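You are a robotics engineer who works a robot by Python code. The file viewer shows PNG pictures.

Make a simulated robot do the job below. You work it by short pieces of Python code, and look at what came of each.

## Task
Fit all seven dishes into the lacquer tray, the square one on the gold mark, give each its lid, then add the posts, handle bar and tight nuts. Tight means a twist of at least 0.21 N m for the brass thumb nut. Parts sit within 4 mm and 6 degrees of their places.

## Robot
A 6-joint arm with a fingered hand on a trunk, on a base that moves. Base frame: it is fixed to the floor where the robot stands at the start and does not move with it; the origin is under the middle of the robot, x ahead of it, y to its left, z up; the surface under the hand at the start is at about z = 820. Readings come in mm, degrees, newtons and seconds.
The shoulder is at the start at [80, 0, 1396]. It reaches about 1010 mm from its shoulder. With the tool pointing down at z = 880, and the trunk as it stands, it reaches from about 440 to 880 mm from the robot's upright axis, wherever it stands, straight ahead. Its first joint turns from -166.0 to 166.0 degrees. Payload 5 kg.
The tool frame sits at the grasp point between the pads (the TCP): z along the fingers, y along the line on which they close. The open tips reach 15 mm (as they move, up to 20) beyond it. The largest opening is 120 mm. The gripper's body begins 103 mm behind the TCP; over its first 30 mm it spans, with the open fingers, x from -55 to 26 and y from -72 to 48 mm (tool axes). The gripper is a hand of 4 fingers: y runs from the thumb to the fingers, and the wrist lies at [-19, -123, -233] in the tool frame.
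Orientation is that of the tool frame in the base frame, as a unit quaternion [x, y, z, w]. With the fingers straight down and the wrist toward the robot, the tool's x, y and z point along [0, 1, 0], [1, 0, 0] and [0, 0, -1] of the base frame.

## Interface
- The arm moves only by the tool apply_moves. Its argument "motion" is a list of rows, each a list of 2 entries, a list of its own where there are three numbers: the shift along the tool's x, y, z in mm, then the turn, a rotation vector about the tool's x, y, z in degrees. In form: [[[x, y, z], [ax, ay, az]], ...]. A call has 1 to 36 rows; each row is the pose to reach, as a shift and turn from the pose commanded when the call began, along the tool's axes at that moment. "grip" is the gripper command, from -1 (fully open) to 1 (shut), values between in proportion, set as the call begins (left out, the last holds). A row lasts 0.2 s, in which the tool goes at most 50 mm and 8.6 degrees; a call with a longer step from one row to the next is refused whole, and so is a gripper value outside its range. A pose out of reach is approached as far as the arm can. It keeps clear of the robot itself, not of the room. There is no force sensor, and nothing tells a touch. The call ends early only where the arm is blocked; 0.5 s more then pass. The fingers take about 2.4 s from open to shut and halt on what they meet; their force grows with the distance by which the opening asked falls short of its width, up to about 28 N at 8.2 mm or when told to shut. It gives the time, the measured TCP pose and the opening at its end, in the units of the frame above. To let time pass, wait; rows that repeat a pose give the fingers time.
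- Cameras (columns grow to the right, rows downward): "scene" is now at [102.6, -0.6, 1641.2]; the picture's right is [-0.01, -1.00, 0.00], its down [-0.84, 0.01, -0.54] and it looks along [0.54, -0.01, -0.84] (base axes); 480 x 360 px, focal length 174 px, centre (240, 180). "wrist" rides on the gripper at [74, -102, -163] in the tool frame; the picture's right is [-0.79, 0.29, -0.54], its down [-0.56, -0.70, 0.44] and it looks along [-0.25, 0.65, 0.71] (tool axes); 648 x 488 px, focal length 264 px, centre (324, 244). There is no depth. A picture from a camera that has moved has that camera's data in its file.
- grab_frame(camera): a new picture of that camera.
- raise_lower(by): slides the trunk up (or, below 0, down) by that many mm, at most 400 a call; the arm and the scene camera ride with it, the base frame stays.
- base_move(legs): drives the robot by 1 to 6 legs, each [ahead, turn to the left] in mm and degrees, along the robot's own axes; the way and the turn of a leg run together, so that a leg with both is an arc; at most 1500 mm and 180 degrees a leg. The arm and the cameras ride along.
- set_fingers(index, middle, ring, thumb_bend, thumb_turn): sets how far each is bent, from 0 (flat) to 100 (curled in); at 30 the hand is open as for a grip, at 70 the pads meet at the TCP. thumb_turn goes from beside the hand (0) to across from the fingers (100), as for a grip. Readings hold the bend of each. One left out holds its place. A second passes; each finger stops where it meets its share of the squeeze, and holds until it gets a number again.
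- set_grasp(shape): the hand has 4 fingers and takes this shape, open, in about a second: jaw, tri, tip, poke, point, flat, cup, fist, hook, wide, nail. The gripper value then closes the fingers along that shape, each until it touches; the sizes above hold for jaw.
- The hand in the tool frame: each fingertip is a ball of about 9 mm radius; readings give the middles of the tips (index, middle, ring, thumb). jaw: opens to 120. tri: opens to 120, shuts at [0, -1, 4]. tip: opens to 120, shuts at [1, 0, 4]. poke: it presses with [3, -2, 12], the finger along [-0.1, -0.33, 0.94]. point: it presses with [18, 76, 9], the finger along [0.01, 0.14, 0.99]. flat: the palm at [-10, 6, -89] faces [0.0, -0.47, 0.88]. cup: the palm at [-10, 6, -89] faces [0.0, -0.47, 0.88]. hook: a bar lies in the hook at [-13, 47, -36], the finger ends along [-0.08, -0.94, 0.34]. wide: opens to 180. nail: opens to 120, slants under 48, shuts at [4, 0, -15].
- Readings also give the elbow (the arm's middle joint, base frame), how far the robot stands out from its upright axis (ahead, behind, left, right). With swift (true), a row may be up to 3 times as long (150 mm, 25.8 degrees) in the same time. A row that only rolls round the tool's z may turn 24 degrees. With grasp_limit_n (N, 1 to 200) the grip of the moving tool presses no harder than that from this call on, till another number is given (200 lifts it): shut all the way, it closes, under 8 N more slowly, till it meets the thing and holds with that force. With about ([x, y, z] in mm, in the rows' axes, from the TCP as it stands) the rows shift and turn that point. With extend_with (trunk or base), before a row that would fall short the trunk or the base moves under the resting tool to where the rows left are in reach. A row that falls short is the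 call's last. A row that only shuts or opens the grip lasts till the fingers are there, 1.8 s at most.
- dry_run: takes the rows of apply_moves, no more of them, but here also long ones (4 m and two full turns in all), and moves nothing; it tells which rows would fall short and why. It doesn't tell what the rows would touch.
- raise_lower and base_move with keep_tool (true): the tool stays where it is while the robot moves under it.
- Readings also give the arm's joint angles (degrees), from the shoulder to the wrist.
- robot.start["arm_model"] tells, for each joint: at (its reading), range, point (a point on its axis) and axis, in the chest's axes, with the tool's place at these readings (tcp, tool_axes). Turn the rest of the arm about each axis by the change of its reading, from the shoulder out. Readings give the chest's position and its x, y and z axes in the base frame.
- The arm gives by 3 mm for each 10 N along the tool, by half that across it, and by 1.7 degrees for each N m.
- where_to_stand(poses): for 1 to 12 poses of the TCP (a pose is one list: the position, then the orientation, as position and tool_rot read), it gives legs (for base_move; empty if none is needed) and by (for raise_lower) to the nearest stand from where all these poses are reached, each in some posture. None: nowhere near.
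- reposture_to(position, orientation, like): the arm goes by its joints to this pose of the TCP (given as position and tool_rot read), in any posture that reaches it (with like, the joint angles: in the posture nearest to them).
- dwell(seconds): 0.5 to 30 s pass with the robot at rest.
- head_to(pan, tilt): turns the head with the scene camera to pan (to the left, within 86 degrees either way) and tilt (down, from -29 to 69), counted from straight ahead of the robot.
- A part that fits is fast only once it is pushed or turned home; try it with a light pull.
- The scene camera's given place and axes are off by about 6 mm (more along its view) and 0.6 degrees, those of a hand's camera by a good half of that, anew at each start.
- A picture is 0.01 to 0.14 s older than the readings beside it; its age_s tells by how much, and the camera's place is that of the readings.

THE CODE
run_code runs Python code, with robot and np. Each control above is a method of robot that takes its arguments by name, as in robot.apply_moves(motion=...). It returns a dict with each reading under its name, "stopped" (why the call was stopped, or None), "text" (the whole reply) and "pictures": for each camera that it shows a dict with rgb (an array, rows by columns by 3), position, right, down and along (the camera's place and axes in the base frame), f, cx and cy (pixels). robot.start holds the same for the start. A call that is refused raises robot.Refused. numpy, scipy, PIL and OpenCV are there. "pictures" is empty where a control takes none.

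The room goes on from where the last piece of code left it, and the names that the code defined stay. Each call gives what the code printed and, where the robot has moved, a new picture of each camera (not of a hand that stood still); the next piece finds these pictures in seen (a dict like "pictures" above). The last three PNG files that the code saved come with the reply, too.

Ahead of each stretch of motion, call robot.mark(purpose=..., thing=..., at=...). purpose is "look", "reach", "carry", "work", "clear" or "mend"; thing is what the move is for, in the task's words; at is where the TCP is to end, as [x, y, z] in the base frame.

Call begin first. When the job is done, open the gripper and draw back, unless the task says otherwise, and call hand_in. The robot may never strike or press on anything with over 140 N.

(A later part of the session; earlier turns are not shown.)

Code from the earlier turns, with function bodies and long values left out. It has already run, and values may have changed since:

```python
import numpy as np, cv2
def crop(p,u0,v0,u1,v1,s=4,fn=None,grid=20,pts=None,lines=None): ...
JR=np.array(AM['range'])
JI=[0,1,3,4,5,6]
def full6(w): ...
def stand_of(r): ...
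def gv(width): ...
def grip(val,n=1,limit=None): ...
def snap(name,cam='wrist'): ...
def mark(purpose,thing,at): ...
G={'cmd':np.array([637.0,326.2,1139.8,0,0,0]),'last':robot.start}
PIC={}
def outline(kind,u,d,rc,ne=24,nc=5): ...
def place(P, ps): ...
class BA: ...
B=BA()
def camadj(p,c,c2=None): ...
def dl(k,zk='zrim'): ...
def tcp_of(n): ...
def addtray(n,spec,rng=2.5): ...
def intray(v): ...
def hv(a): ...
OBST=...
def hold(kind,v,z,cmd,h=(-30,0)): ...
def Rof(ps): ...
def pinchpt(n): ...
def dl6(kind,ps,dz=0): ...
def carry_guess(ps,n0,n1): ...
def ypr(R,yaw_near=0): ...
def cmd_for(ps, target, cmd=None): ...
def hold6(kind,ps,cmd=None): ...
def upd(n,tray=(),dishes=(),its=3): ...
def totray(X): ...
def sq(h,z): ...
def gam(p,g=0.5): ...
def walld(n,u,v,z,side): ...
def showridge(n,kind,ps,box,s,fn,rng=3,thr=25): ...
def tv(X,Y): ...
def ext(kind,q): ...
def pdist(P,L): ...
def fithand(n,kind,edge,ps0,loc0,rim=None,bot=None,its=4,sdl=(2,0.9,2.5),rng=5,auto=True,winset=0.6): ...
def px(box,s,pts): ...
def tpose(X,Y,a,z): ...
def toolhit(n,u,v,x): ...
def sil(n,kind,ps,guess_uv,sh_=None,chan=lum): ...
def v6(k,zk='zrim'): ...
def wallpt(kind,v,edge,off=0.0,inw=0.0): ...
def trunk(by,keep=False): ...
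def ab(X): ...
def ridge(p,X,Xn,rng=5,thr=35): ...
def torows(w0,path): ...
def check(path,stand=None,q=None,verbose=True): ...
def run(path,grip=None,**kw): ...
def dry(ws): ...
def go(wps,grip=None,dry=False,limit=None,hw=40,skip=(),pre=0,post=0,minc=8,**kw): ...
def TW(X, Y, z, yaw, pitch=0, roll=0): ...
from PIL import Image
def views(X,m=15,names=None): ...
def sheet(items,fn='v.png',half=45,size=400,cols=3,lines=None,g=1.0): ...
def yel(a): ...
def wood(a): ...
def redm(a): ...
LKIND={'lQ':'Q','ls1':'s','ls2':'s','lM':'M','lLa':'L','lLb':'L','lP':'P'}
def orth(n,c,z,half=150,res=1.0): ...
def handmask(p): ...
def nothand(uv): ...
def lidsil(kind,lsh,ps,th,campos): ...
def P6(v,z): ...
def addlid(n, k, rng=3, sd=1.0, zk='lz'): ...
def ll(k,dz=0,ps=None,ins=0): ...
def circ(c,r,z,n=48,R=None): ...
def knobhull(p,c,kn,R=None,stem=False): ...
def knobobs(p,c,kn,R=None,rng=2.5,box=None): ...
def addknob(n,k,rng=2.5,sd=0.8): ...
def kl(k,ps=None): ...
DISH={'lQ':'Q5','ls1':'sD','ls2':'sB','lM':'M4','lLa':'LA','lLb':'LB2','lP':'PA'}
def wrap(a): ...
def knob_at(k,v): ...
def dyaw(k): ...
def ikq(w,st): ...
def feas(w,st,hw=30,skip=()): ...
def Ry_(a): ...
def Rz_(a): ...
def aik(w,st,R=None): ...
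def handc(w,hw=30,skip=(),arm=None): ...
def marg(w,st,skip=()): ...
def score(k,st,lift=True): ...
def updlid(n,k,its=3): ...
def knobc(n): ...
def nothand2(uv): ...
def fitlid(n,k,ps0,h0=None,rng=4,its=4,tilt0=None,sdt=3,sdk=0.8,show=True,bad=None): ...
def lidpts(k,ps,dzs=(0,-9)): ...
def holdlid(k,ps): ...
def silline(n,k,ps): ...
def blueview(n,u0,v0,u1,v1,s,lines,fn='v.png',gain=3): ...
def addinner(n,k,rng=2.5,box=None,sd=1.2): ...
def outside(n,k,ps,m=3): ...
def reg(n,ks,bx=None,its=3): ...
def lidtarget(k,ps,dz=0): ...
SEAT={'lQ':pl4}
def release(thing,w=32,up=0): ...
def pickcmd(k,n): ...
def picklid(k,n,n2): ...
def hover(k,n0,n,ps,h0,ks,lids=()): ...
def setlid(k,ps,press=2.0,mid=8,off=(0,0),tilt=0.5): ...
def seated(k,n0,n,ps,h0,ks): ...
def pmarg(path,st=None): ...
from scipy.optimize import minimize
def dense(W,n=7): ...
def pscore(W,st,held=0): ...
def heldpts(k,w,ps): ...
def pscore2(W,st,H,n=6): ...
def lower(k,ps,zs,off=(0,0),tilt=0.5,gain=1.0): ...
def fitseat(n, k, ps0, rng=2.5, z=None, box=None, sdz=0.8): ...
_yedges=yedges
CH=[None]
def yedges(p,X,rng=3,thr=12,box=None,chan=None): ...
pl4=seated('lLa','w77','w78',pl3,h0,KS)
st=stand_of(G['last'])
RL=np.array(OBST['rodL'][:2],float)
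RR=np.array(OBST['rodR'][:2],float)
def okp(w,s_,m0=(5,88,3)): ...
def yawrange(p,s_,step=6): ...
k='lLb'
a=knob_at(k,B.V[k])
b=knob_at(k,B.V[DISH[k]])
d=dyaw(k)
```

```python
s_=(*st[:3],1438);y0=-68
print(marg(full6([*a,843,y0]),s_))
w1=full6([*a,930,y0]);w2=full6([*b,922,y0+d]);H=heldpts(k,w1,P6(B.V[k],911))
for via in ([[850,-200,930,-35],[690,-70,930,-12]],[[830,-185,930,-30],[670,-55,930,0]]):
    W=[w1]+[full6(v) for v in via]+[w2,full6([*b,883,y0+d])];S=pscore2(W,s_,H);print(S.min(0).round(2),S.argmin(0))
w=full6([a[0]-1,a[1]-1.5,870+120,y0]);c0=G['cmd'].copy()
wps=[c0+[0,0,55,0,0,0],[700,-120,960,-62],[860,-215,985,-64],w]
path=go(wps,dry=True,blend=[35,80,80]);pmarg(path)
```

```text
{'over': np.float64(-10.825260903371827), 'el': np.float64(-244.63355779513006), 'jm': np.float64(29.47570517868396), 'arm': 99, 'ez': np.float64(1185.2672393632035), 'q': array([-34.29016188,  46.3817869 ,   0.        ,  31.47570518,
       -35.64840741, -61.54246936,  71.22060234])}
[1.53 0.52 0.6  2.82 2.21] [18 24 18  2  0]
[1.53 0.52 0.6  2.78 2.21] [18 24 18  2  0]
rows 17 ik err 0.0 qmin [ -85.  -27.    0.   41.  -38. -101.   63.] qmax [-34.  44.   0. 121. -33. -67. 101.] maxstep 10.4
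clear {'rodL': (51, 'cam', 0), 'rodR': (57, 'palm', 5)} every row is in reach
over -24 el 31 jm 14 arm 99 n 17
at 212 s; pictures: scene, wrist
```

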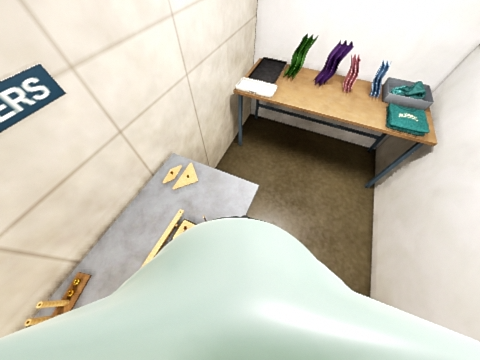

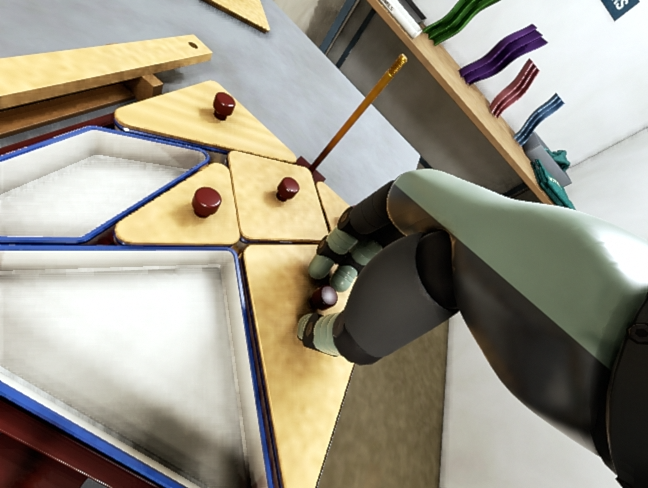

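```python
mark('reach','large lid',[*a,848])
w[2]=874+120;wps[-1]=w
go(wps,blend=[35,80,80],grip=gv(32))
trunk(-120)
snap('w79');B.cam('w79');CH[0]=None;updlid('w79','lLb')
crop(B.cam('w79'),100,120,500,488,3,'v.png',lines=[ll('lLb')]+kl('lLb'))
print(pickcmd('lLb','w79'))
```

```text
rows 17 ik err 0.0 qmin [ -85.  -27.    0.   42.  -38. -101.   63.] qmax [-34.  44.   0. 121. -33. -68. 101.] maxstep 10.2
clear {'rodL': (51, 'cam', 0), 'rodR': (57, 'palm', 5)} every row is in reach
t 215.7 pos [1028.9 -379.6  998.2] err [0.4 0.8 4.2] roterr [-0.2   0.43 -0.1 ] w 30.9 q [-34.4, 43.6, 0.0, 43.1, -33.6, -69.3, 65.7] chest [271.9, -108.4, 1558.0] stopped None
t 217.7 pos [1029.5 -379.3  879.1] err [1.  1.1 6.7] roterr [-0.38  0.16 -0.1 ] w 30.9 q [-34.5, 43.4, 0.0, 43.6, -33.7, -69.4, 65.7] chest [270.8, -109.0, 1436.4] stopped None
{'w79:lLb': (36, 0.13)}
lLb [1039.5 -374.8 -156.4] lz [829.1   5. ] noise [ 0.68  0.28 -0.09 -0.03  0.11 -0.06] tcp [1028.9 -378.6  879.7] cmd [1028.5 -380.4  872.4  -68.     0.     0. ]
[1028.47381187 -378.40032248  840.54569     -68.            0.
    0.        ]
at 218 s; pictures: scene, wrist, v.png
```

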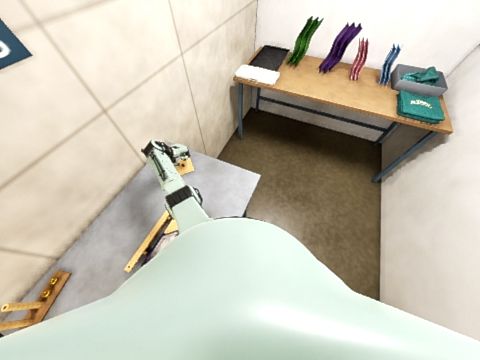

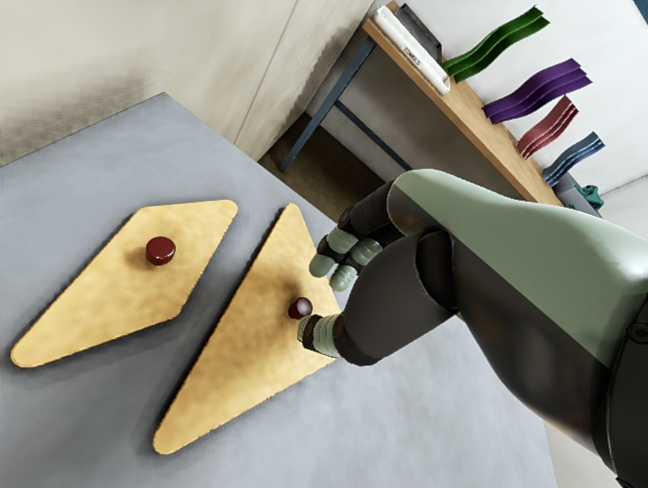

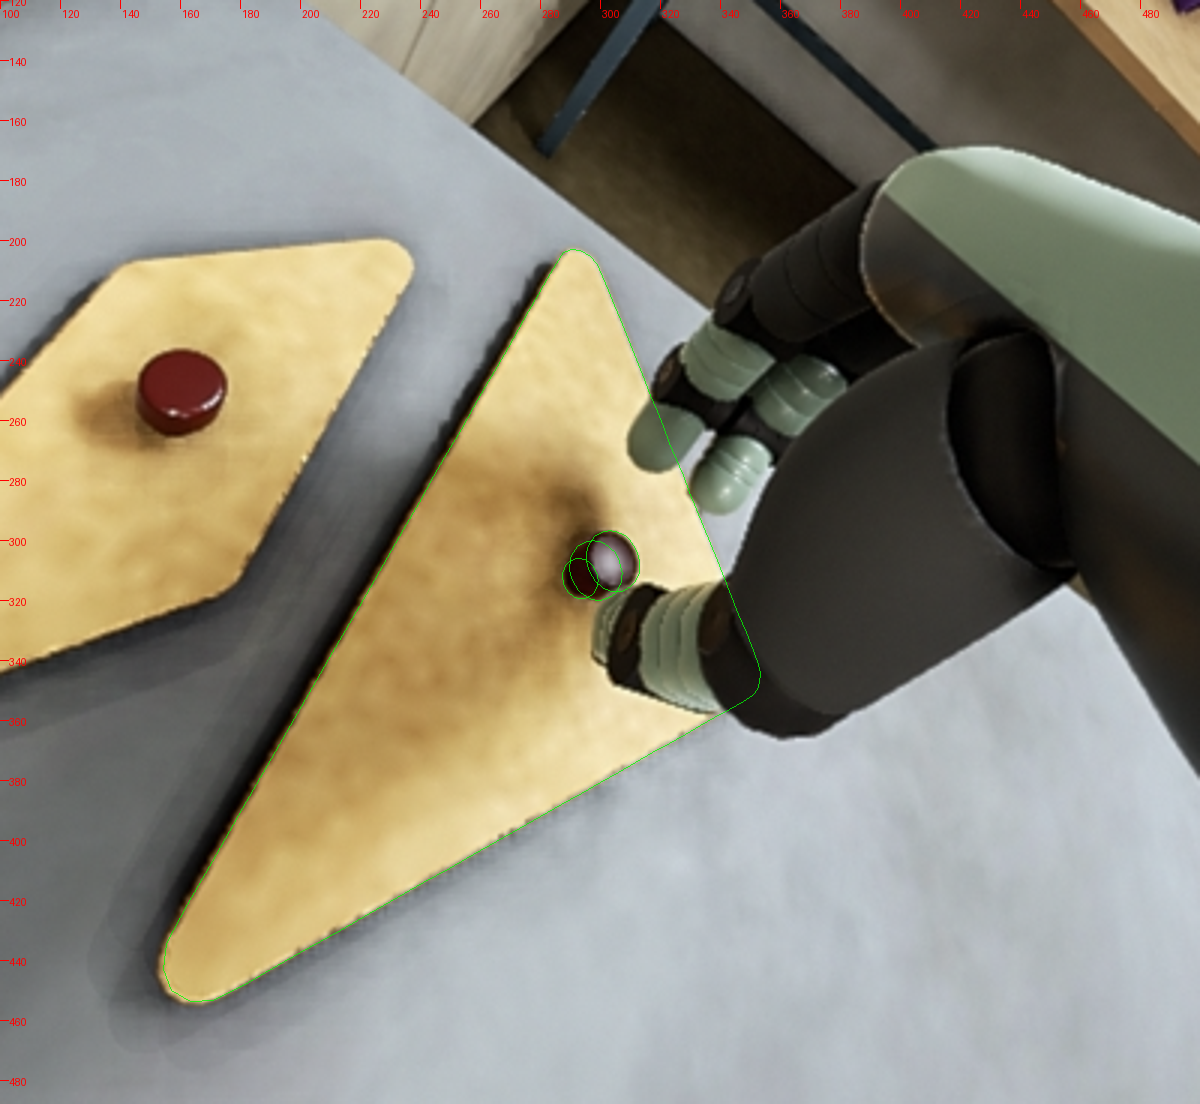

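```python
for it in range(2): addlid('w79','lP',rng=[3,2][it]);addknob('w79','lP',rng=[3,2][it]);B.solve(2)
c=pickcmd('lLb','w79');c[2]+=0.5
go([c],v=60);grip(1,n=2,limit=16);snap('w80');B.cam('w80');print(G['last']['fingertips'])
pl=fitlid('w80','lLb',P6(B.V['lLb'],B.V['lz'][0]),sdt=0.7);holdlid('lLb',pl);h0=G['h']
c0=G['cmd'].copy();c=cmd_for(pl,lidtarget('lLb',pl,16));c[4:]=0;c[2]+=3.5;print(c)
wps=[c0+[0,0,85,0,0,0],[830,-185,932,-30],[670,-55,932,0],c+[0,0,30,0,0,0],c]
path=go(wps,dry=True,blend=[40,80,60,30]);pmarg(path);print(path.round(0))
```

```text
rows 3 ik err 0.0 qmin [-34.  44.   0.  32. -36. -66.  67.] qmax [-34.  46.   0.  40. -34. -62.  71.] maxstep 5.1
clear {} every row is in reach
t 218.5 pos [1027.5 -378.3  848.4] err [-1.  -0.2  7.2] roterr [-0.4   0.27 -0.32] w 30.9 q [-34.6, 45.5, 0.0, 34.3, -35.5, -63.6, 70.3] chest [271.3, -109.2, 1436.4] stopped None
t 220.0 pos [1027.6 -378.4  848.5] err [-0.9 -0.3  7.3] roterr [-0.29  0.29 -0.1 ] w 8.6 q [-34.6, 45.4, 0.0, 34.5, -35.5, -63.6, 70.3] chest [271.2, -109.2, 1436.4] stopped None
[[12.7, 13.5, 5.3], [-11.5, 12.0, 3.9], [-33.0, -8.7, -70.2], [0.3, -12.8, 2.3]]
lid [1038.7, -375.3, 829.1, -156.9, -0.1, 0.1] sd [0.2, 0.2, 0.5, 0.1, 0.5, 0.5] n 60 rms 0.22 knob loc [-0.6  0.2 15.6] tilt(fwd-down,roll) [-0.  -0.1] tray [ 397.7  294.9 -178.5]
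[589.30208313 -43.18624128 899.74953232  20.19854883   0.
   0.        ]
rows 19 ik err 0.0 qmin [-66. -30.   0.  36. -35. -87.   2.] qmax [-34.  45.   0. 142.  -1. -64.  69.] maxstep 15.0
clear {'rodL': (31, 'held', 17), 'rodR': (78, 'arm', 4)} every row is in reach
over -16 el 85 jm 5 arm 78 n 19
[[1029. -378.  851.  -68.    0.    0.]
 [1029. -378.  875.  -68.    0.    0.]
 [1025. -375.  912.  -67.    0.    0.]
 [ 999. -349.  927.  -62.    0.    0.]
 [ 969. -320.  928.  -57.    0.    0.]
 [ 938. -291.  929.  -51.    0.    0.]
 [ 908. -261.  930.  -45.    0.    0.]
 [ 878. -232.  931.  -39.    0.    0.]
 [ 848. -203.  931.  -33.    0.    0.]
 [ 816. -175.  932.  -27.    0.    0.]
 [ 784. -148.  932.  -21.    0.    0.]
 [ 752. -121.  932.  -15.    0.    0.]
 [ 719.  -95.  932.   -9.    0.    0.]
 [ 685.  -69.  932.   -3.    0.    0.]
 [ 652.  -54.  931.    5.    0.    0.]
 [ 621.  -48.  931.   12.    0.    0.]
 [ 596.  -44.  928.   19.    0.    0.]
 [ 589.  -43.  908.   20.    0.    0.]
 [ 589.  -43.  900.   20.    0.    0.]]
at 220 s; pictures: scene, wrist
```

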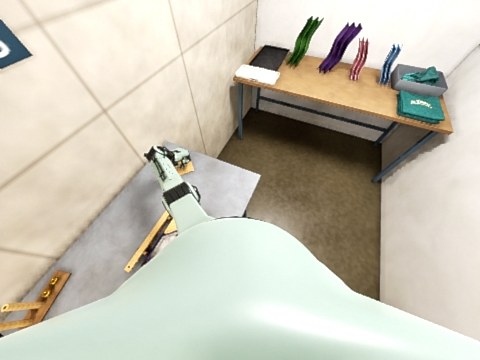

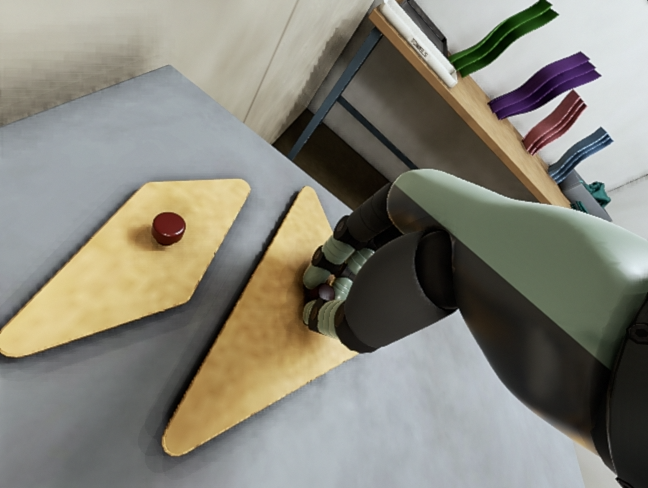

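```python
mark('carry','large lid',[591,-43,886])
go(wps,blend=[40,80,60,30],minc=20)
CH[0]=lambda a:1.2*a[...,0]-0.85*a[...,2]
def hover(k,n0,n,ps,h0,ks,tray=(),box=(100,150,460,488),s=3):
    snap(n);B.cam(n);g=carry_guess(ps,n0,n)
    if tray:
        for it in range(2): addtray(n,tray);B.solve(2,free=['n_'+n])
    reg(n,ks,outside(n,k,g,3))
    p2=fitlid(n,k,carry_guess(ps,n0,n),h0=h0,rng=4,sdt=2.5);t=lidtarget(k,p2);print('target',t.round(1),'off',(p2[:4]-t).round(1))
    crop(B.cam(n),*box,s,'v.png',lines=[silline(n,k,p2)]+[dl(d,'ztr') for d in ks]+[sq(139,853.5)]);return p2
pl2=hover('lLb','w80','w81',pl,h0,['LB2','PA'])
```

```text
rows 19 ik err 0.0 qmin [-66. -30.   0.  36. -35. -87.   2.] qmax [-34.  45.   0. 142.  -1. -64.  69.] maxstep 15.0
clear {'rodL': (31, 'held', 17), 'rodR': (78, 'arm', 4)} every row is in reach
t 224.4 pos [590.7 -40.5 903.6] err [1.4 2.7 3.9] roterr [-0.28  0.2  -0.15] w 7.5 q [-66.7, -29.5, 0.0, 138.5, -1.9, -72.2, 2.6] chest [270.7, -109.1, 1436.4] stopped None
{}
noise [0. 0. 0. 0. 0. 0.] tcp [591.5 -39.6 903.9] err [2.2 3.6 4.2]
lid [589.2, -28.1, 884.6, -67.2, -1.3, 1.9] sd [0.2, 0.2, 0.6, 0.2, 1.2, 1.2] n 59 rms 0.28 knob loc [ 0.1  0.  15.7] tilt(fwd-down,roll) [ 2.3 -0.6] tray [-90.8   5.1 -88.8]
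target [586.8 -32.9 868.1 -68.7] off [ 2.3  4.8 16.5  1.5]
at 224 s; pictures: scene, wrist, v.png
```

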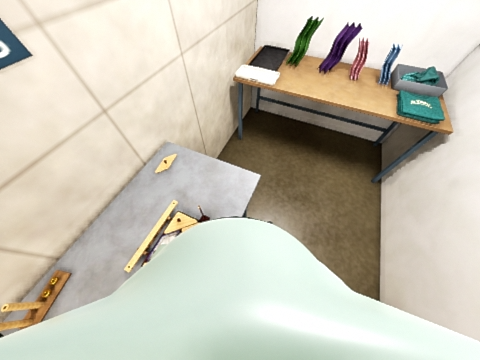

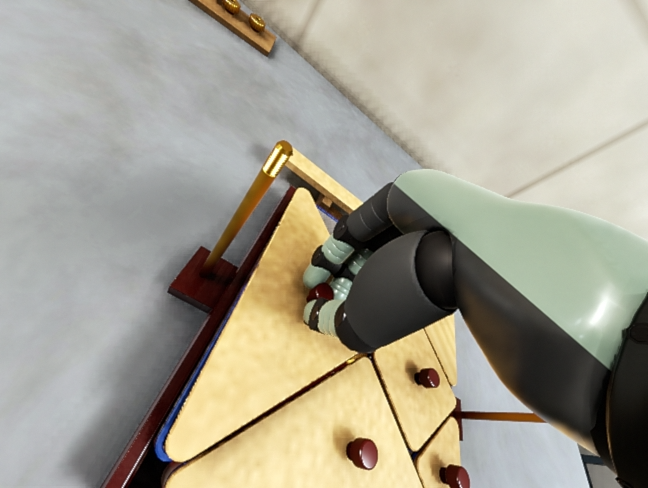

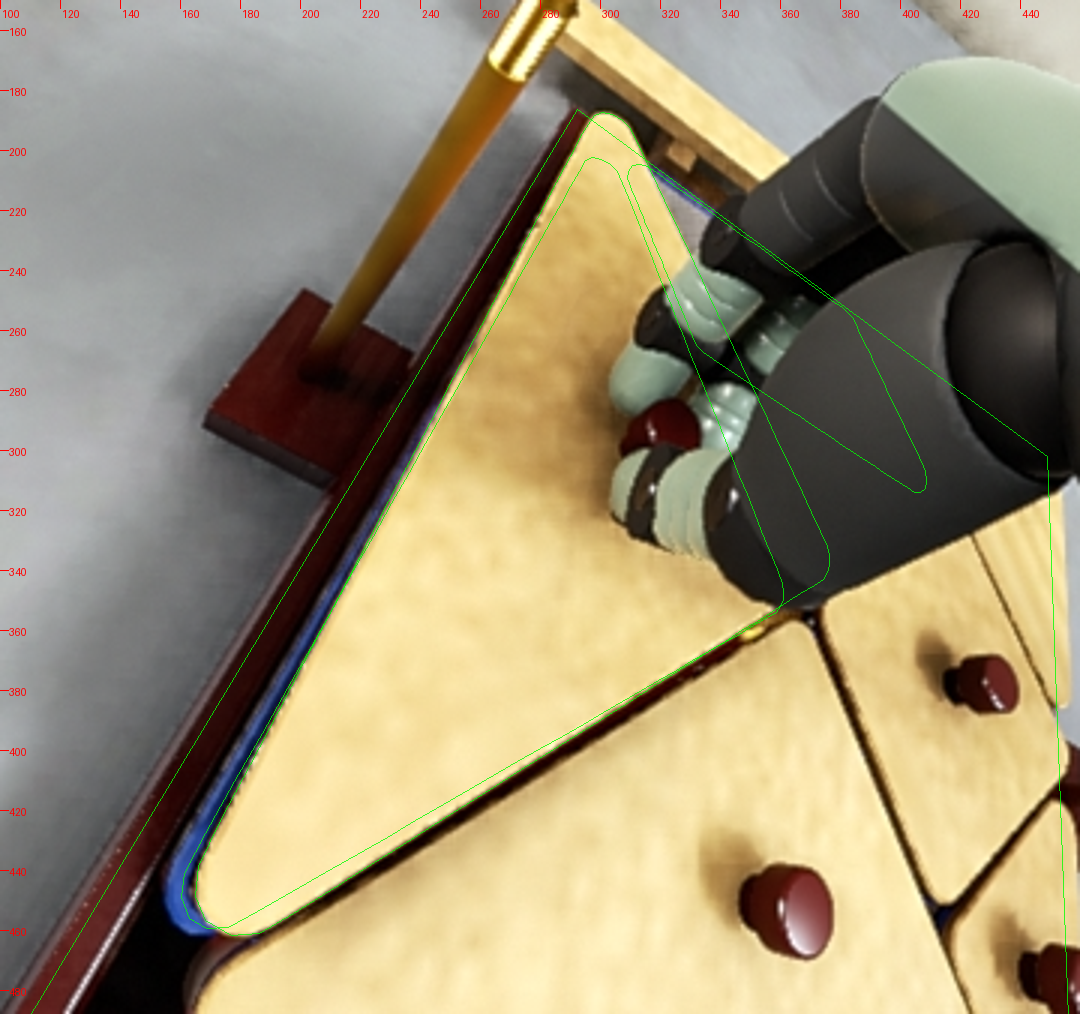

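```python
B.var('lzs',[867.8,4.6],[1,1])
def newseat(al,k,ps):
    LKIND[al]=LKIND[k];B.var(al,ps[[0,1,3]],[3,3,3]);B.var('k'+al,B.V['k'+k],[0.05,0.05])
def addknob(n,k,rng=2.5,sd=0.8,zk=None):
    zk=zk or ('lzs' if k[0]=='S' else 'lz');P=PIC[n]
    cf=lambda v,ko,lz:place([ko],P6(v,lz[0]))[0]
    c=cf(B.V[k],B.V['k'+k],B.V[zk]);p=B.cam(n)
    o=knobobs(p,c,B.V['kn'],rng=rng,box=nothand) if (c-p['position'])@p['along']>40 else None
    if o is None or len(o[0])<12: B.blocks.pop(n+':k'+k,None);return
    B.add(n+':k'+k,B.camkeys(n)+[k,'k'+k,zk,'kn'],lambda c,c2,v,ko,lz,kn:((knobhull(camadj(P,c,c2),cf(v,ko,lz),kn)@o[0].T).max(0)-o[1])/sd)
def addseat(n,k,rng=2,box=None,sd=1.2):
    kind=LKIND[k];P=PIC[n];p=B.cam(n)
    fn=lambda lsh,v,lz:place(outline(kind,65.2,lsh[0],lsh[1])[0],P6(v,lz[0]))
    X=fn(B.V['lsh'],B.V[k],B.V['lzs']);near=lidsil(kind,B.V['lsh'],P6(B.V[k],B.V['lzs'][0]),0,p['position'])[1]
    o=_yedges(p,X,rng,40,lambda uv:nothand(uv) and (box is None or box(uv)),lambda a:1.2*a[...,0]-0.6*a[...,2]);B.blocks.pop(n+':'+k,None)
    if o is None: return
    m=~near[o[0]]
    if m.sum()>4: B.addnorm(n+':'+k,n,['lsh',k,'lzs'],fn,tuple(a[m] for a in o),sd)
for al,k in (('SQ','lQ'),('Ss1','ls1'),('Ss2','ls2'),('SM','lM'),('SLa','lLa')): newseat(al,k,SEAT[k])
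bx=outside('w81','lLb',pl2,4)
for it in range(3):
    for n in ['w73','w78']:
        for k in ['SQ','Ss1']+(['SM'] if n=='w78' else []): addknob(n,k,rng=[3,2,2][it]);addseat(n,k)
    addseat('w78','SLa')
    for k in ['SQ','SLa']: addknob('w81',k,rng=[5,3,2][it])
    if it: 
        for k in ['SQ','SLa']: addseat('w81',k,box=bx,rng=2.5)
    addtray('w81',[(0,3,0.03,0.35),(0,3,0.62,0.97)])
    B.solve(2)
B.rms('w81:');B.rms('w78:');B.rms('w73:');print(B.V['n_w81'].round(2),B.V['lzs'])
for k in ['SQ','Ss1','Ss2','SM','SLa']: print(k,intray(B.V[k]).round(1))
pl2=fitlid('w81','lLb',pl2,h0=h0,rng=3,sdt=2.5);t=lidtarget('lLb',pl2);print('off',(pl2[:4]-t).round(1))
crop(B.cam('w81'),100,150,460,488,3,'v.png',lines=[silline('w81','lLb',pl2),dl('LB2','ztr'),sq(139,853.5)]+[ll(k,0,P6(B.V[k],B.V['lzs'][0])) for k in ['SQ','SLa']])
```

```text
{'w81:kSQ': (23, 0.16), 'w81:kSLa': (23, 0.23), 'w81:e03_0.03': (9, 0.12), 'w81:e03_0.62': (9, 0.18), 'w81:SQ': (47, 0.12), 'w81:SLa': (16, 0.13)}
{'w78:LB2': (52, 0.29), 'w78:PA': (84, 0.16), 'w78:kSQ': (23, 0.16), 'w78:kSs1': (24, 0.24), 'w78:kSM': (23, 0.17), 'w78:SQ': (42, 0.18), 'w78:Ss1': (31, 0.42), 'w78:SM': (23, 0.11), 'w78:SLa': (21, 0.11)}
{'w73:LB2': (25, 0.15), 'w73:PA': (103, 0.13), 'w73:kSQ': (23, 0.47), 'w73:kSs1': (23, 0.32), 'w73:SQ': (34, 0.3), 'w73:Ss1': (62, 0.19)}
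[ 0.58  0.36 -0.14 -0.05  0.09 -0.1 ] [867.8302518   4.6      ]
SQ [ 66.7   1.6 -45.6]
Ss1 [-1.000e-01  4.110e+01 -1.804e+02]
Ss2 [109.3 -65.5  91.4]
SM [ 88.1  88.  -45.2]
SLa [ -0.1 -86.7   0.1]
lid [589.4, -29.2, 885.0, -67.2, -1.4, 2.0] sd [0.2, 0.2, 0.6, 0.2, 1.1, 1.1] n 59 rms 0.29 knob loc [ 0.1 -0.  15.6] tilt(fwd-down,roll) [ 2.3 -0.7] tray [-89.7   4.8 -88.8]
off [ 2.5  3.7 16.9  1.5]
at 224 s; pictures: v.png
```

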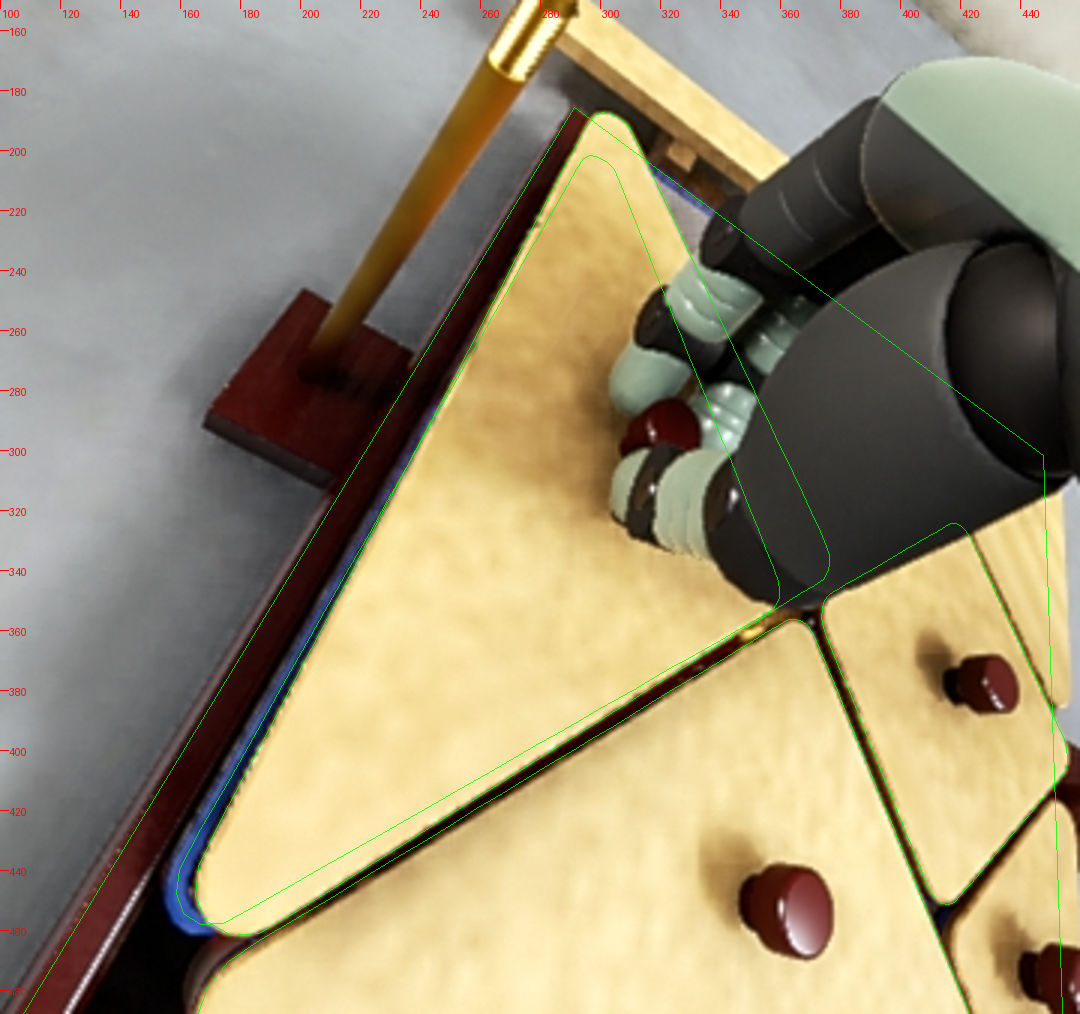

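```python
def regseat(n,ks,bx,tray=(),dishes=()):
    B.cam(n)
    for it in range(3):
        for k in ks:
            addknob(n,k,rng=[5,3,2][it])
            if it: addseat(n,k,box=bx,rng=2.5)
        if tray: addtray(n,tray)
        if it:
            for k in dishes: addinner(n,k,box=bx)
        B.solve(2,free=['n_'+n] if it<2 else None)
    B.rms(n+':');print('noise',B.V['n_'+n].round(2),'tcp',tcp_of(n)[0].round(1),'err',(tcp_of(n)[0]-G['cmd'][:3]).round(1))
def look2(k,n0,n,ps,h0,ks,tray=(),dishes=(),box=(130,160,420,488),s=3):
    snap(n);B.cam(n);g=carry_guess(ps,n0,n);regseat(n,ks,outside(n,k,g,4),tray,dishes)
    p2=fitlid(n,k,carry_guess(ps,n0,n),h0=h0,rng=3,sdt=2.5);t=lidtarget(k,p2);print('target',t.round(1),'off',(p2[:4]-t).round(1))
    crop(B.cam(n),*box,s,'v.png',lines=[silline(n,k,p2)]);return p2
lower('lLb',pl2,[11,6.5],off=(-0.6,-1.3),tilt=0.8)
TR=[(0,3,0.03,0.35),(0,3,0.62,0.97)]
pl3=look2('lLb','w81','w82',pl2,h0,['SQ','SLa'],TR)
```

```text
every row is in reach {'rodL': (31, 'held', 1)} [ 5.846e+02 -4.710e+01  8.890e+02  1.870e+01  1.900e+00  5.000e-01]
t 225.4 pos [586.1 -43.7 893.7] err [1.5 3.4 4.7] roterr [-0.02 -0.02 -0.14] w 7.5 q [-66.5, -32.5, 0.0, 137.4, -2.3, -66.1, 4.3] chest [270.9, -109.2, 1436.4] stopped None
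{'w82:kSQ': (23, 0.15), 'w82:kSLa': (23, 0.26), 'w82:e03_0.03': (9, 0.13), 'w82:e03_0.62': (8, 0.2), 'w82:SQ': (40, 0.08), 'w82:SLa': (16, 0.12)}
noise [ 0.06 -1.02  0.01  0.17  0.01 -0.06] tcp [586.3 -44.2 894.2] err [1.8 2.9 5.2]
lid [585.0, -32.3, 874.9, -68.4, -0.5, -0.1] sd [0.2, 0.2, 0.7, 0.2, 1.1, 1.0] n 60 rms 0.24 knob loc [ 0.1 -0.1 15.8] tilt(fwd-down,roll) [ 0.  -0.5] tray [-88.4  -0.4 -90.1]
target [586.8 -32.9 868.1 -68.7] off [-1.8  0.6  6.8  0.3]
at 225 s; pictures: scene, wrist, v.png
```

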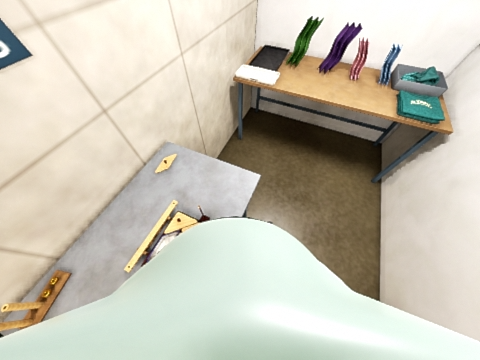

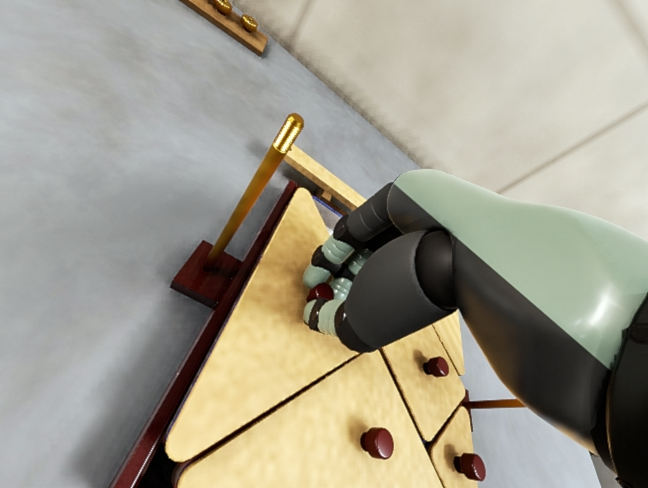

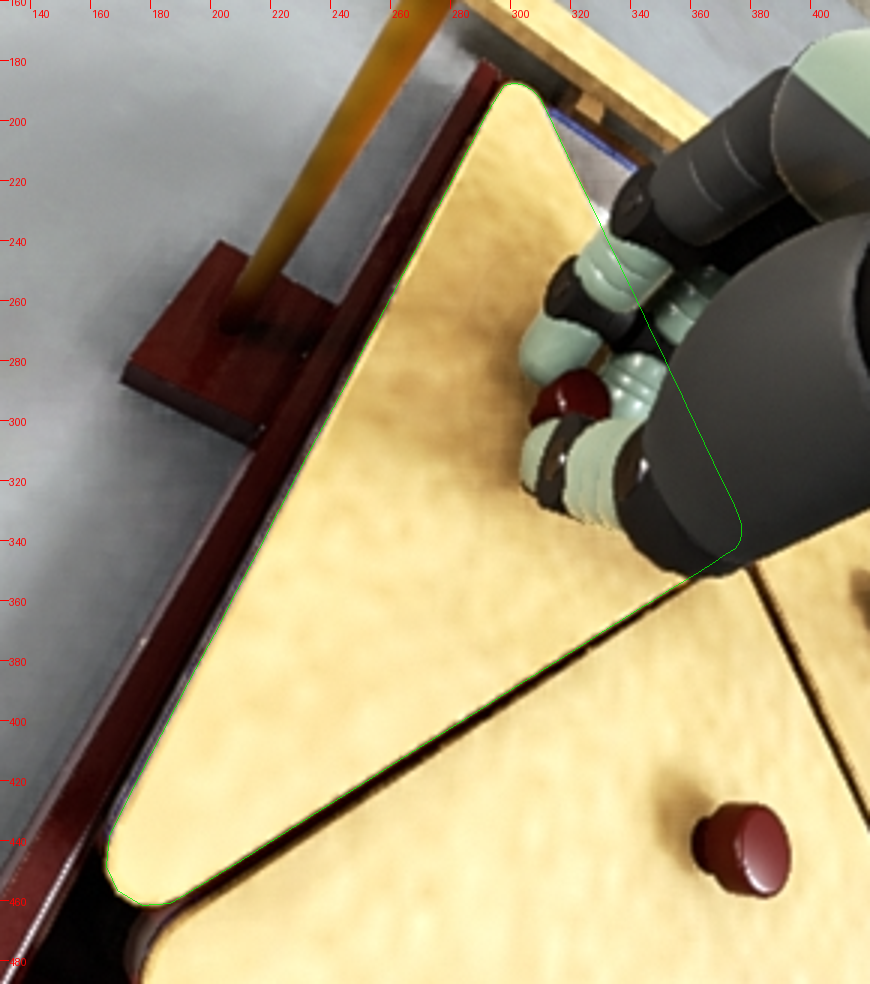

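```python
mark('work','large lid',[587,-44,886])
lower('lLb',pl3,[3,-2.5],off=(-0.7,-1.4),tilt=0.0)
pl4=look2('lLb','w82','w83',pl3,h0,['SQ','SLa'],TR)
```

```text
every row is in reach {'rodL': (31, 'held', 1)} [ 5.848e+02 -4.750e+01  8.797e+02  1.840e+01  1.900e+00  5.000e-01]
t 226.2 pos [586.1 -44.9 887.7] err [1.3 2.6 8. ] roterr [ 0.1  -0.25 -0.28] w 7.8 q [-66.9, -32.9, 0.0, 136.3, -3.0, -64.4, 5.4] chest [271.6, -110.3, 1436.7] stopped None
{'w83:kSQ': (23, 0.22), 'w83:kSLa': (23, 0.21), 'w83:e03_0.03': (9, 0.22), 'w83:e03_0.62': (9, 0.27), 'w83:SQ': (34, 0.09), 'w83:SLa': (16, 0.1)}
noise [ 0.11 -0.46 -1.28 -0.02  0.06 -0.1 ] tcp [586.2 -45.  887.3] err [1.4 2.6 7.5]
lid [584.9, -33.2, 868.0, -68.6, -0.0, 0.5] sd [0.2, 0.2, 0.7, 0.2, 1.1, 1.1] n 61 rms 0.23 knob loc [-0.1 -0.2 15.9] tilt(fwd-down,roll) [0.5 0.2] tray [-87.6  -0.8 -90.2]
target [586.9 -32.9 868.1 -68.7] off [-1.9 -0.3 -0.1  0.1]
at 226 s; pictures: scene, wrist, v.png
```

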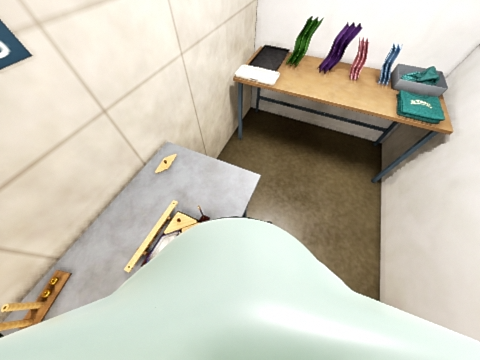

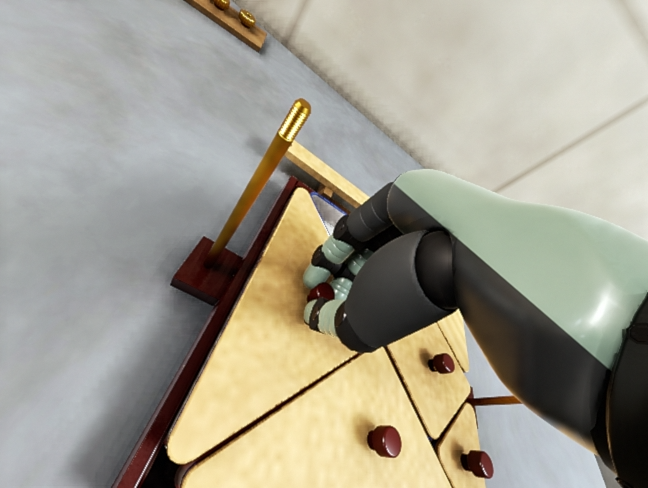

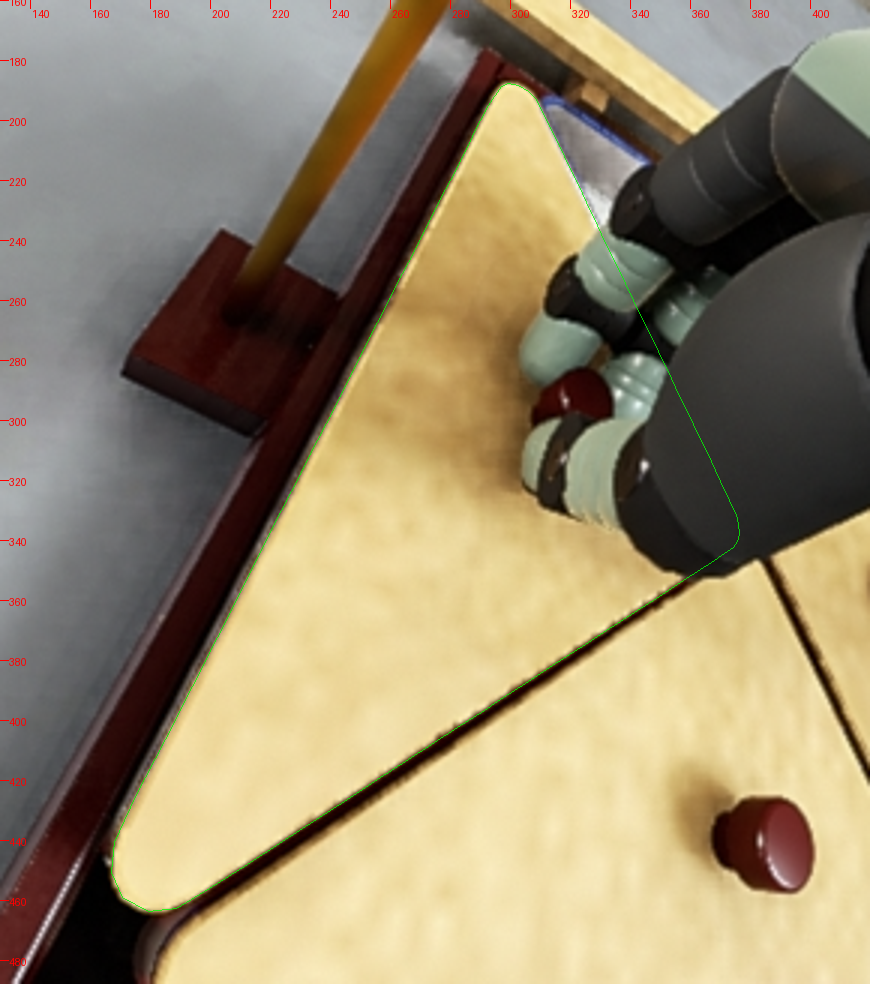

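```python
SEAT['lLb']=pl4;newseat('SLb','lLb',pl4)
release('large lid',30)
a=knob_at('lP',B.V['lP']);w=full6([a[0]-3,a[1]-0.5,868+103,-17]);c0=G['cmd'].copy()
wps=[c0+[0,0,50,0,0,0],[720,-90,945,0],w]
path=go(wps,dry=True,blend=[35,80]);pmarg(path)
print(marg(full6([*w[:2],839,-17]),(*st[:3],1333)))
mark('reach','parallelogram lid',[*a,848])
go(wps,blend=[35,80],grip=gv(32))
trunk(-103)
snap('w84');B.cam('w84');CH[0]=None;updlid('w84','lP')
crop(B.cam('w84'),130,170,480,450,3,'v.png',lines=[ll('lP')]+kl('lP'))
print(pickcmd('lP','w84'))
```

```text
t 227.9 pos [587.  -42.7 887.1] err [2.2 4.8 7.4] roterr [ 0.21  0.1  -0.18] w 34.9 q [-67.0, -32.6, 0.0, 136.4, -2.9, -65.0, 5.4] chest [270.7, -108.9, 1436.7] stopped None
rows 18 ik err 0.0 qmin [-65. -33.   0.  42.  -5. -86.   3.] qmax [-32.  52.   0. 142.  -2. -57.   7.] maxstep 11.7
clear {'rodL': (57, 'palm', 0)} every row is in reach
over -25 el 92 jm 5 arm 85 n 18
{'over': np.float64(-15.81324007360547), 'el': np.float64(-275.8023939944525), 'jm': np.float64(33.56962460411012), 'arm': np.float64(65.507638340099), 'ez': np.float64(1119.058942621242), 'q': array([-32.40808464,  53.0094293 ,   0.        ,  35.5696246 ,
        -4.2020009 , -51.78369527,   6.9813404 ])}
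rows 18 ik err 0.0 qmin [-65. -33.   0.  42.  -5. -86.   3.] qmax [-32.  52.   0. 142.  -2. -57.   7.] maxstep 11.7
clear {'rodL': (57, 'palm', 0)} every row is in reach
t 232.0 pos [1126.9 -316.1  976.6] err [1.2 2.6 5.6] roterr [-0.23  0.12 -0.09] w 33.8 q [-32.8, 52.6, 0.0, 42.3, -4.3, -58.2, 6.9] chest [270.7, -108.7, 1436.6] stopped None
t 233.8 pos [1126.9 -315.6  874.6] err [1.2 3.1 6.5] roterr [-0.16  0.02  0.01] w 33.8 q [-32.8, 52.5, 0.0, 42.5, -4.4, -58.2, 6.9] chest [272.0, -109.3, 1333.7] stopped None
{'w84:lP': (27, 0.24)}
lP [1128.7 -318.    29. ] lz [829.1   5. ] noise [ 0.21  0.28  0.26 -0.04  0.04 -0.02] tcp [1127.4 -315.2  874.8] cmd [1125.7 -318.7  868.1  -17.     0.     0. ]
[1124.51568252 -320.71246861  841.12671812  -17.            0.
    0.        ]
at 234 s; pictures: scene, wrist, v.png
```

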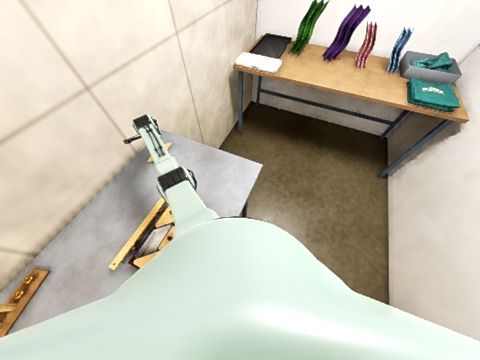

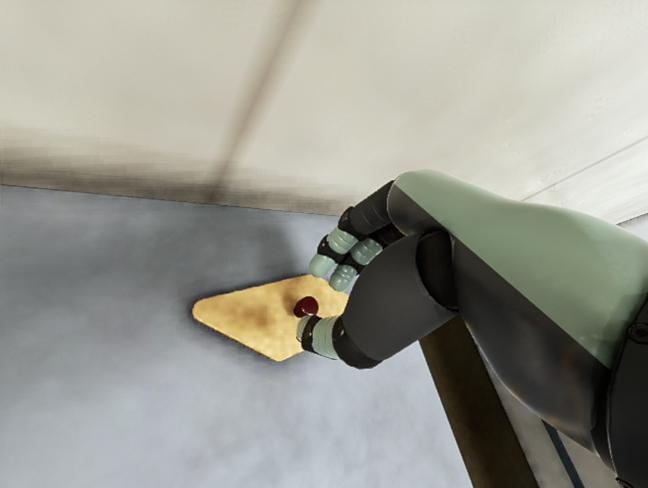

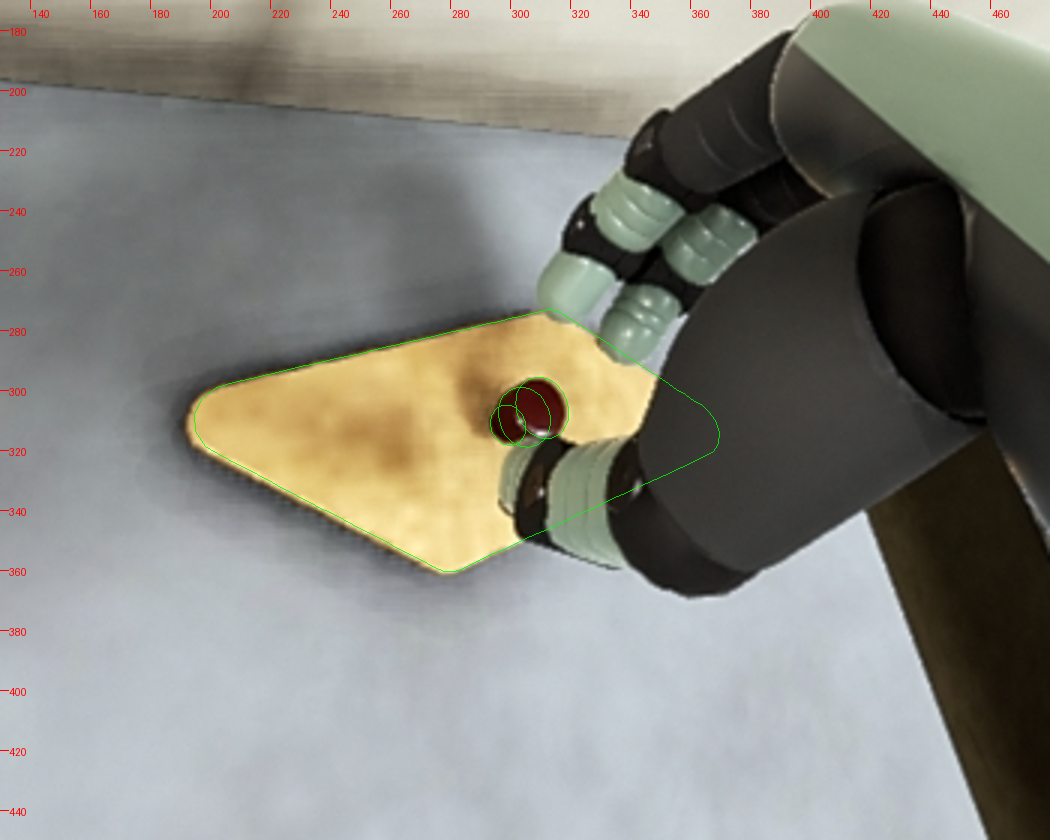

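```python
pl,h0=picklid('lP','w84','w85')
c0=G['cmd'].copy();c=cmd_for(pl,lidtarget('lP',pl,15));c[4:]=0;c[2]+=2;print(c)
wps=[c0+[0,0,85,0,0,0],c+[0,0,30,0,0,0],c]
path=go(wps,dry=True,blend=[40,30]);pmarg(path);print(path.round(0))
```

```text
rows 2 ik err 0.0 qmin [-32.  52.   0.  37.  -4. -55.   7.] qmax [-32.  52.   0.  40.  -4. -53.   7.] maxstep 2.7
clear {'rodR': (60, 'arm', 0)} every row is in reach
t 234.6 pos [1126.3 -318.5  847.1] err [1.8 2.2 6. ] roterr [-0.16  0.02  0.01] w 33.8 q [-32.5, 52.9, 0.0, 37.0, -4.4, -53.1, 7.0] chest [272.2, -109.4, 1333.7] stopped None
t 235.6 pos [1126.5 -318.5  847.2] err [2.  2.2 6.1] roterr [-0.16  0.02  0.01] w 16.4 q [-32.5, 52.9, 0.0, 37.1, -4.4, -53.1, 7.1] chest [272.3, -109.4, 1333.6] stopped None
[[11.0, 14.6, 5.7], [-10.7, 14.5, 4.9], [-32.9, -8.3, -66.0], [0.0, -20.5, 2.6]]
lid [1126.9, -318.4, 829.5, 29.1, 0.0, 0.2] sd [0.3, 0.3, 0.7, 0.3, 0.7, 0.7] n 57 rms 0.31 knob loc [-1.6 -0.  14.1] tilt(fwd-down,roll) [ 0.2 -0. ] tray [377.4 397.8   7.5]
[693.68570409 -52.43032594 896.76727239 -24.1394447    0.
   0.        ]
rows 17 ik err 0.0 qmin [ -75.   -4.    0.   39.  -31. -111.    6.] qmax [-32.  52.   0. 139.  -4. -55.  39.] maxstep 14.4
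clear {'rodL': (70, 'cam', 16), 'rodR': (24, 'arm', 4)} every row is in reach
over -21 el 8 jm 4 arm 24 n 17
[[1125. -321.  851.  -17.    0.    0.]
 [1125. -321.  875.  -17.    0.    0.]
 [1119. -317.  911.  -17.    0.    0.]
 [1088. -298.  926.  -18.    0.    0.]
 [1052. -276.  926.  -18.    0.    0.]
 [1016. -253.  926.  -19.    0.    0.]
 [ 981. -231.  926.  -19.    0.    0.]
 [ 945. -209.  926.  -20.    0.    0.]
 [ 909. -187.  926.  -21.    0.    0.]
 [ 874. -165.  926.  -21.    0.    0.]
 [ 838. -142.  927.  -22.    0.    0.]
 [ 802. -120.  927.  -22.    0.    0.]
 [ 767.  -98.  927.  -23.    0.    0.]
 [ 731.  -76.  927.  -24.    0.    0.]
 [ 701.  -57.  924.  -24.    0.    0.]
 [ 694.  -52.  905.  -24.    0.    0.]
 [ 694.  -52.  897.  -24.    0.    0.]]
at 236 s; pictures: scene, wrist
```

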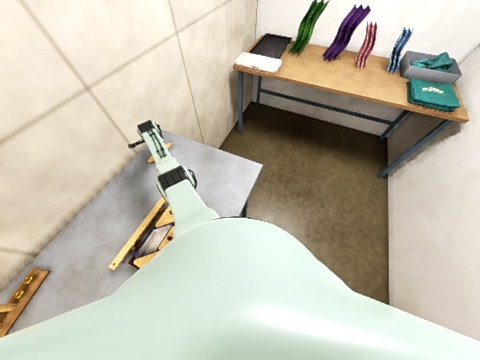

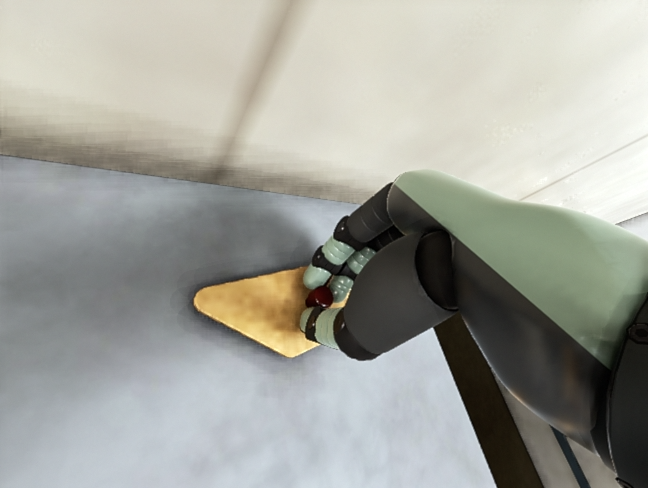

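```python
r=robot.grab_frame(camera='wrist');print({k:v for k,v in r.items() if k not in('pictures','text')})
wps=[c0+[0,0,85,0,0,0],[1040,-140,926,-15],c+[0,0,28,0,0,0],c]
path=go(wps,dry=True,blend=[40,120,30]);pmarg(path)
Image.fromarray(r['pictures']['wrist']['rgb'][230:380,250:400]).resize((750,750),Image.BICUBIC).save('v.png')
```

```text
{'stopped': None, 'taken': ''}
rows 17 ik err 0.0 qmin [ -75.   -4.    0.   40.  -31. -111.    6.] qmax [-32.  52.   0. 139.  -4. -55.  39.] maxstep 10.0
clear {'rodL': (70, 'cam', 16), 'rodR': (43, 'arm', 3)} every row is in reach
over -22 el 8 jm 4 arm 46 n 17
at 236 s; pictures: scene, wrist, v.png
```

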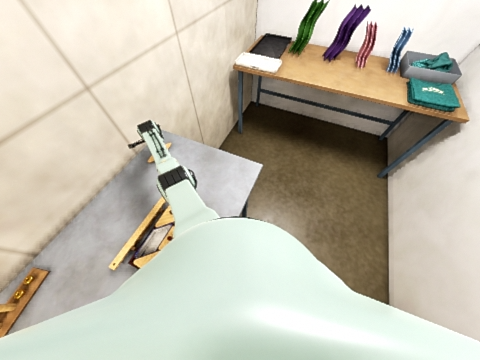

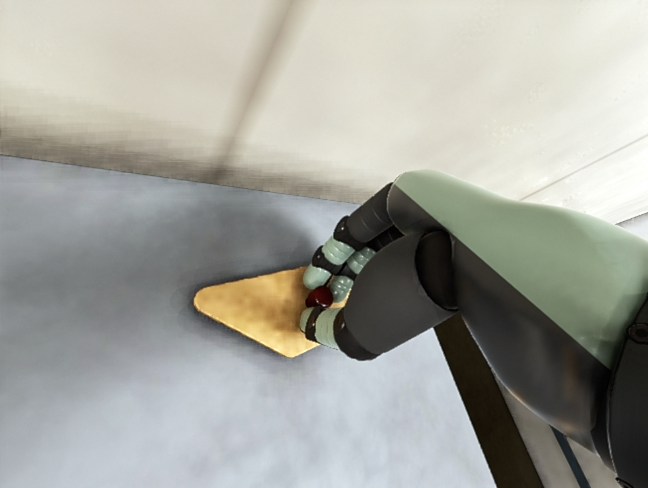

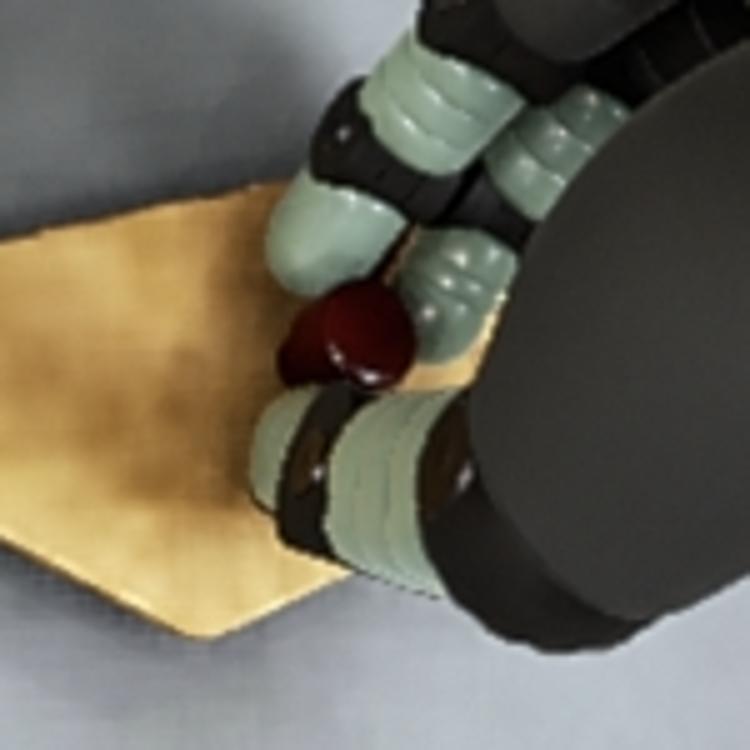

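```python
grip(1,n=3,limit=14);snap('w86');B.cam('w86');print(G['last']['fingertips'])
pl=fitlid('w86','lP',P6(B.V['lP'],B.V['lz'][0]),sdt=0.7,rng=5);holdlid('lP',pl);h0=G['h']
```

```text
t 236.8 pos [1126.4 -318.4  847.4] err [1.9 2.3 6.3] roterr [-0.16  0.02 -0.09] w 6.2 q [-32.5, 52.8, 0.0, 37.1, -4.4, -53.2, 7.1] chest [272.1, -109.3, 1333.6] stopped None
[[11.0, 10.1, 4.5], [-11.3, 8.4, 3.4], [-33.1, -8.1, -73.1], [-1.7, -17.5, 4.1]]
lid [1126.6, -318.7, 829.9, 31.0, -0.0, 0.1] sd [0.3, 0.3, 0.9, 0.3, 0.7, 0.7] n 58 rms 0.31 knob loc [-1.2  1.  13.6] tilt(fwd-down,roll) [ 0.1 -0.1] tray [377.6 397.4   9.3]
at 237 s; pictures: scene, wrist
```

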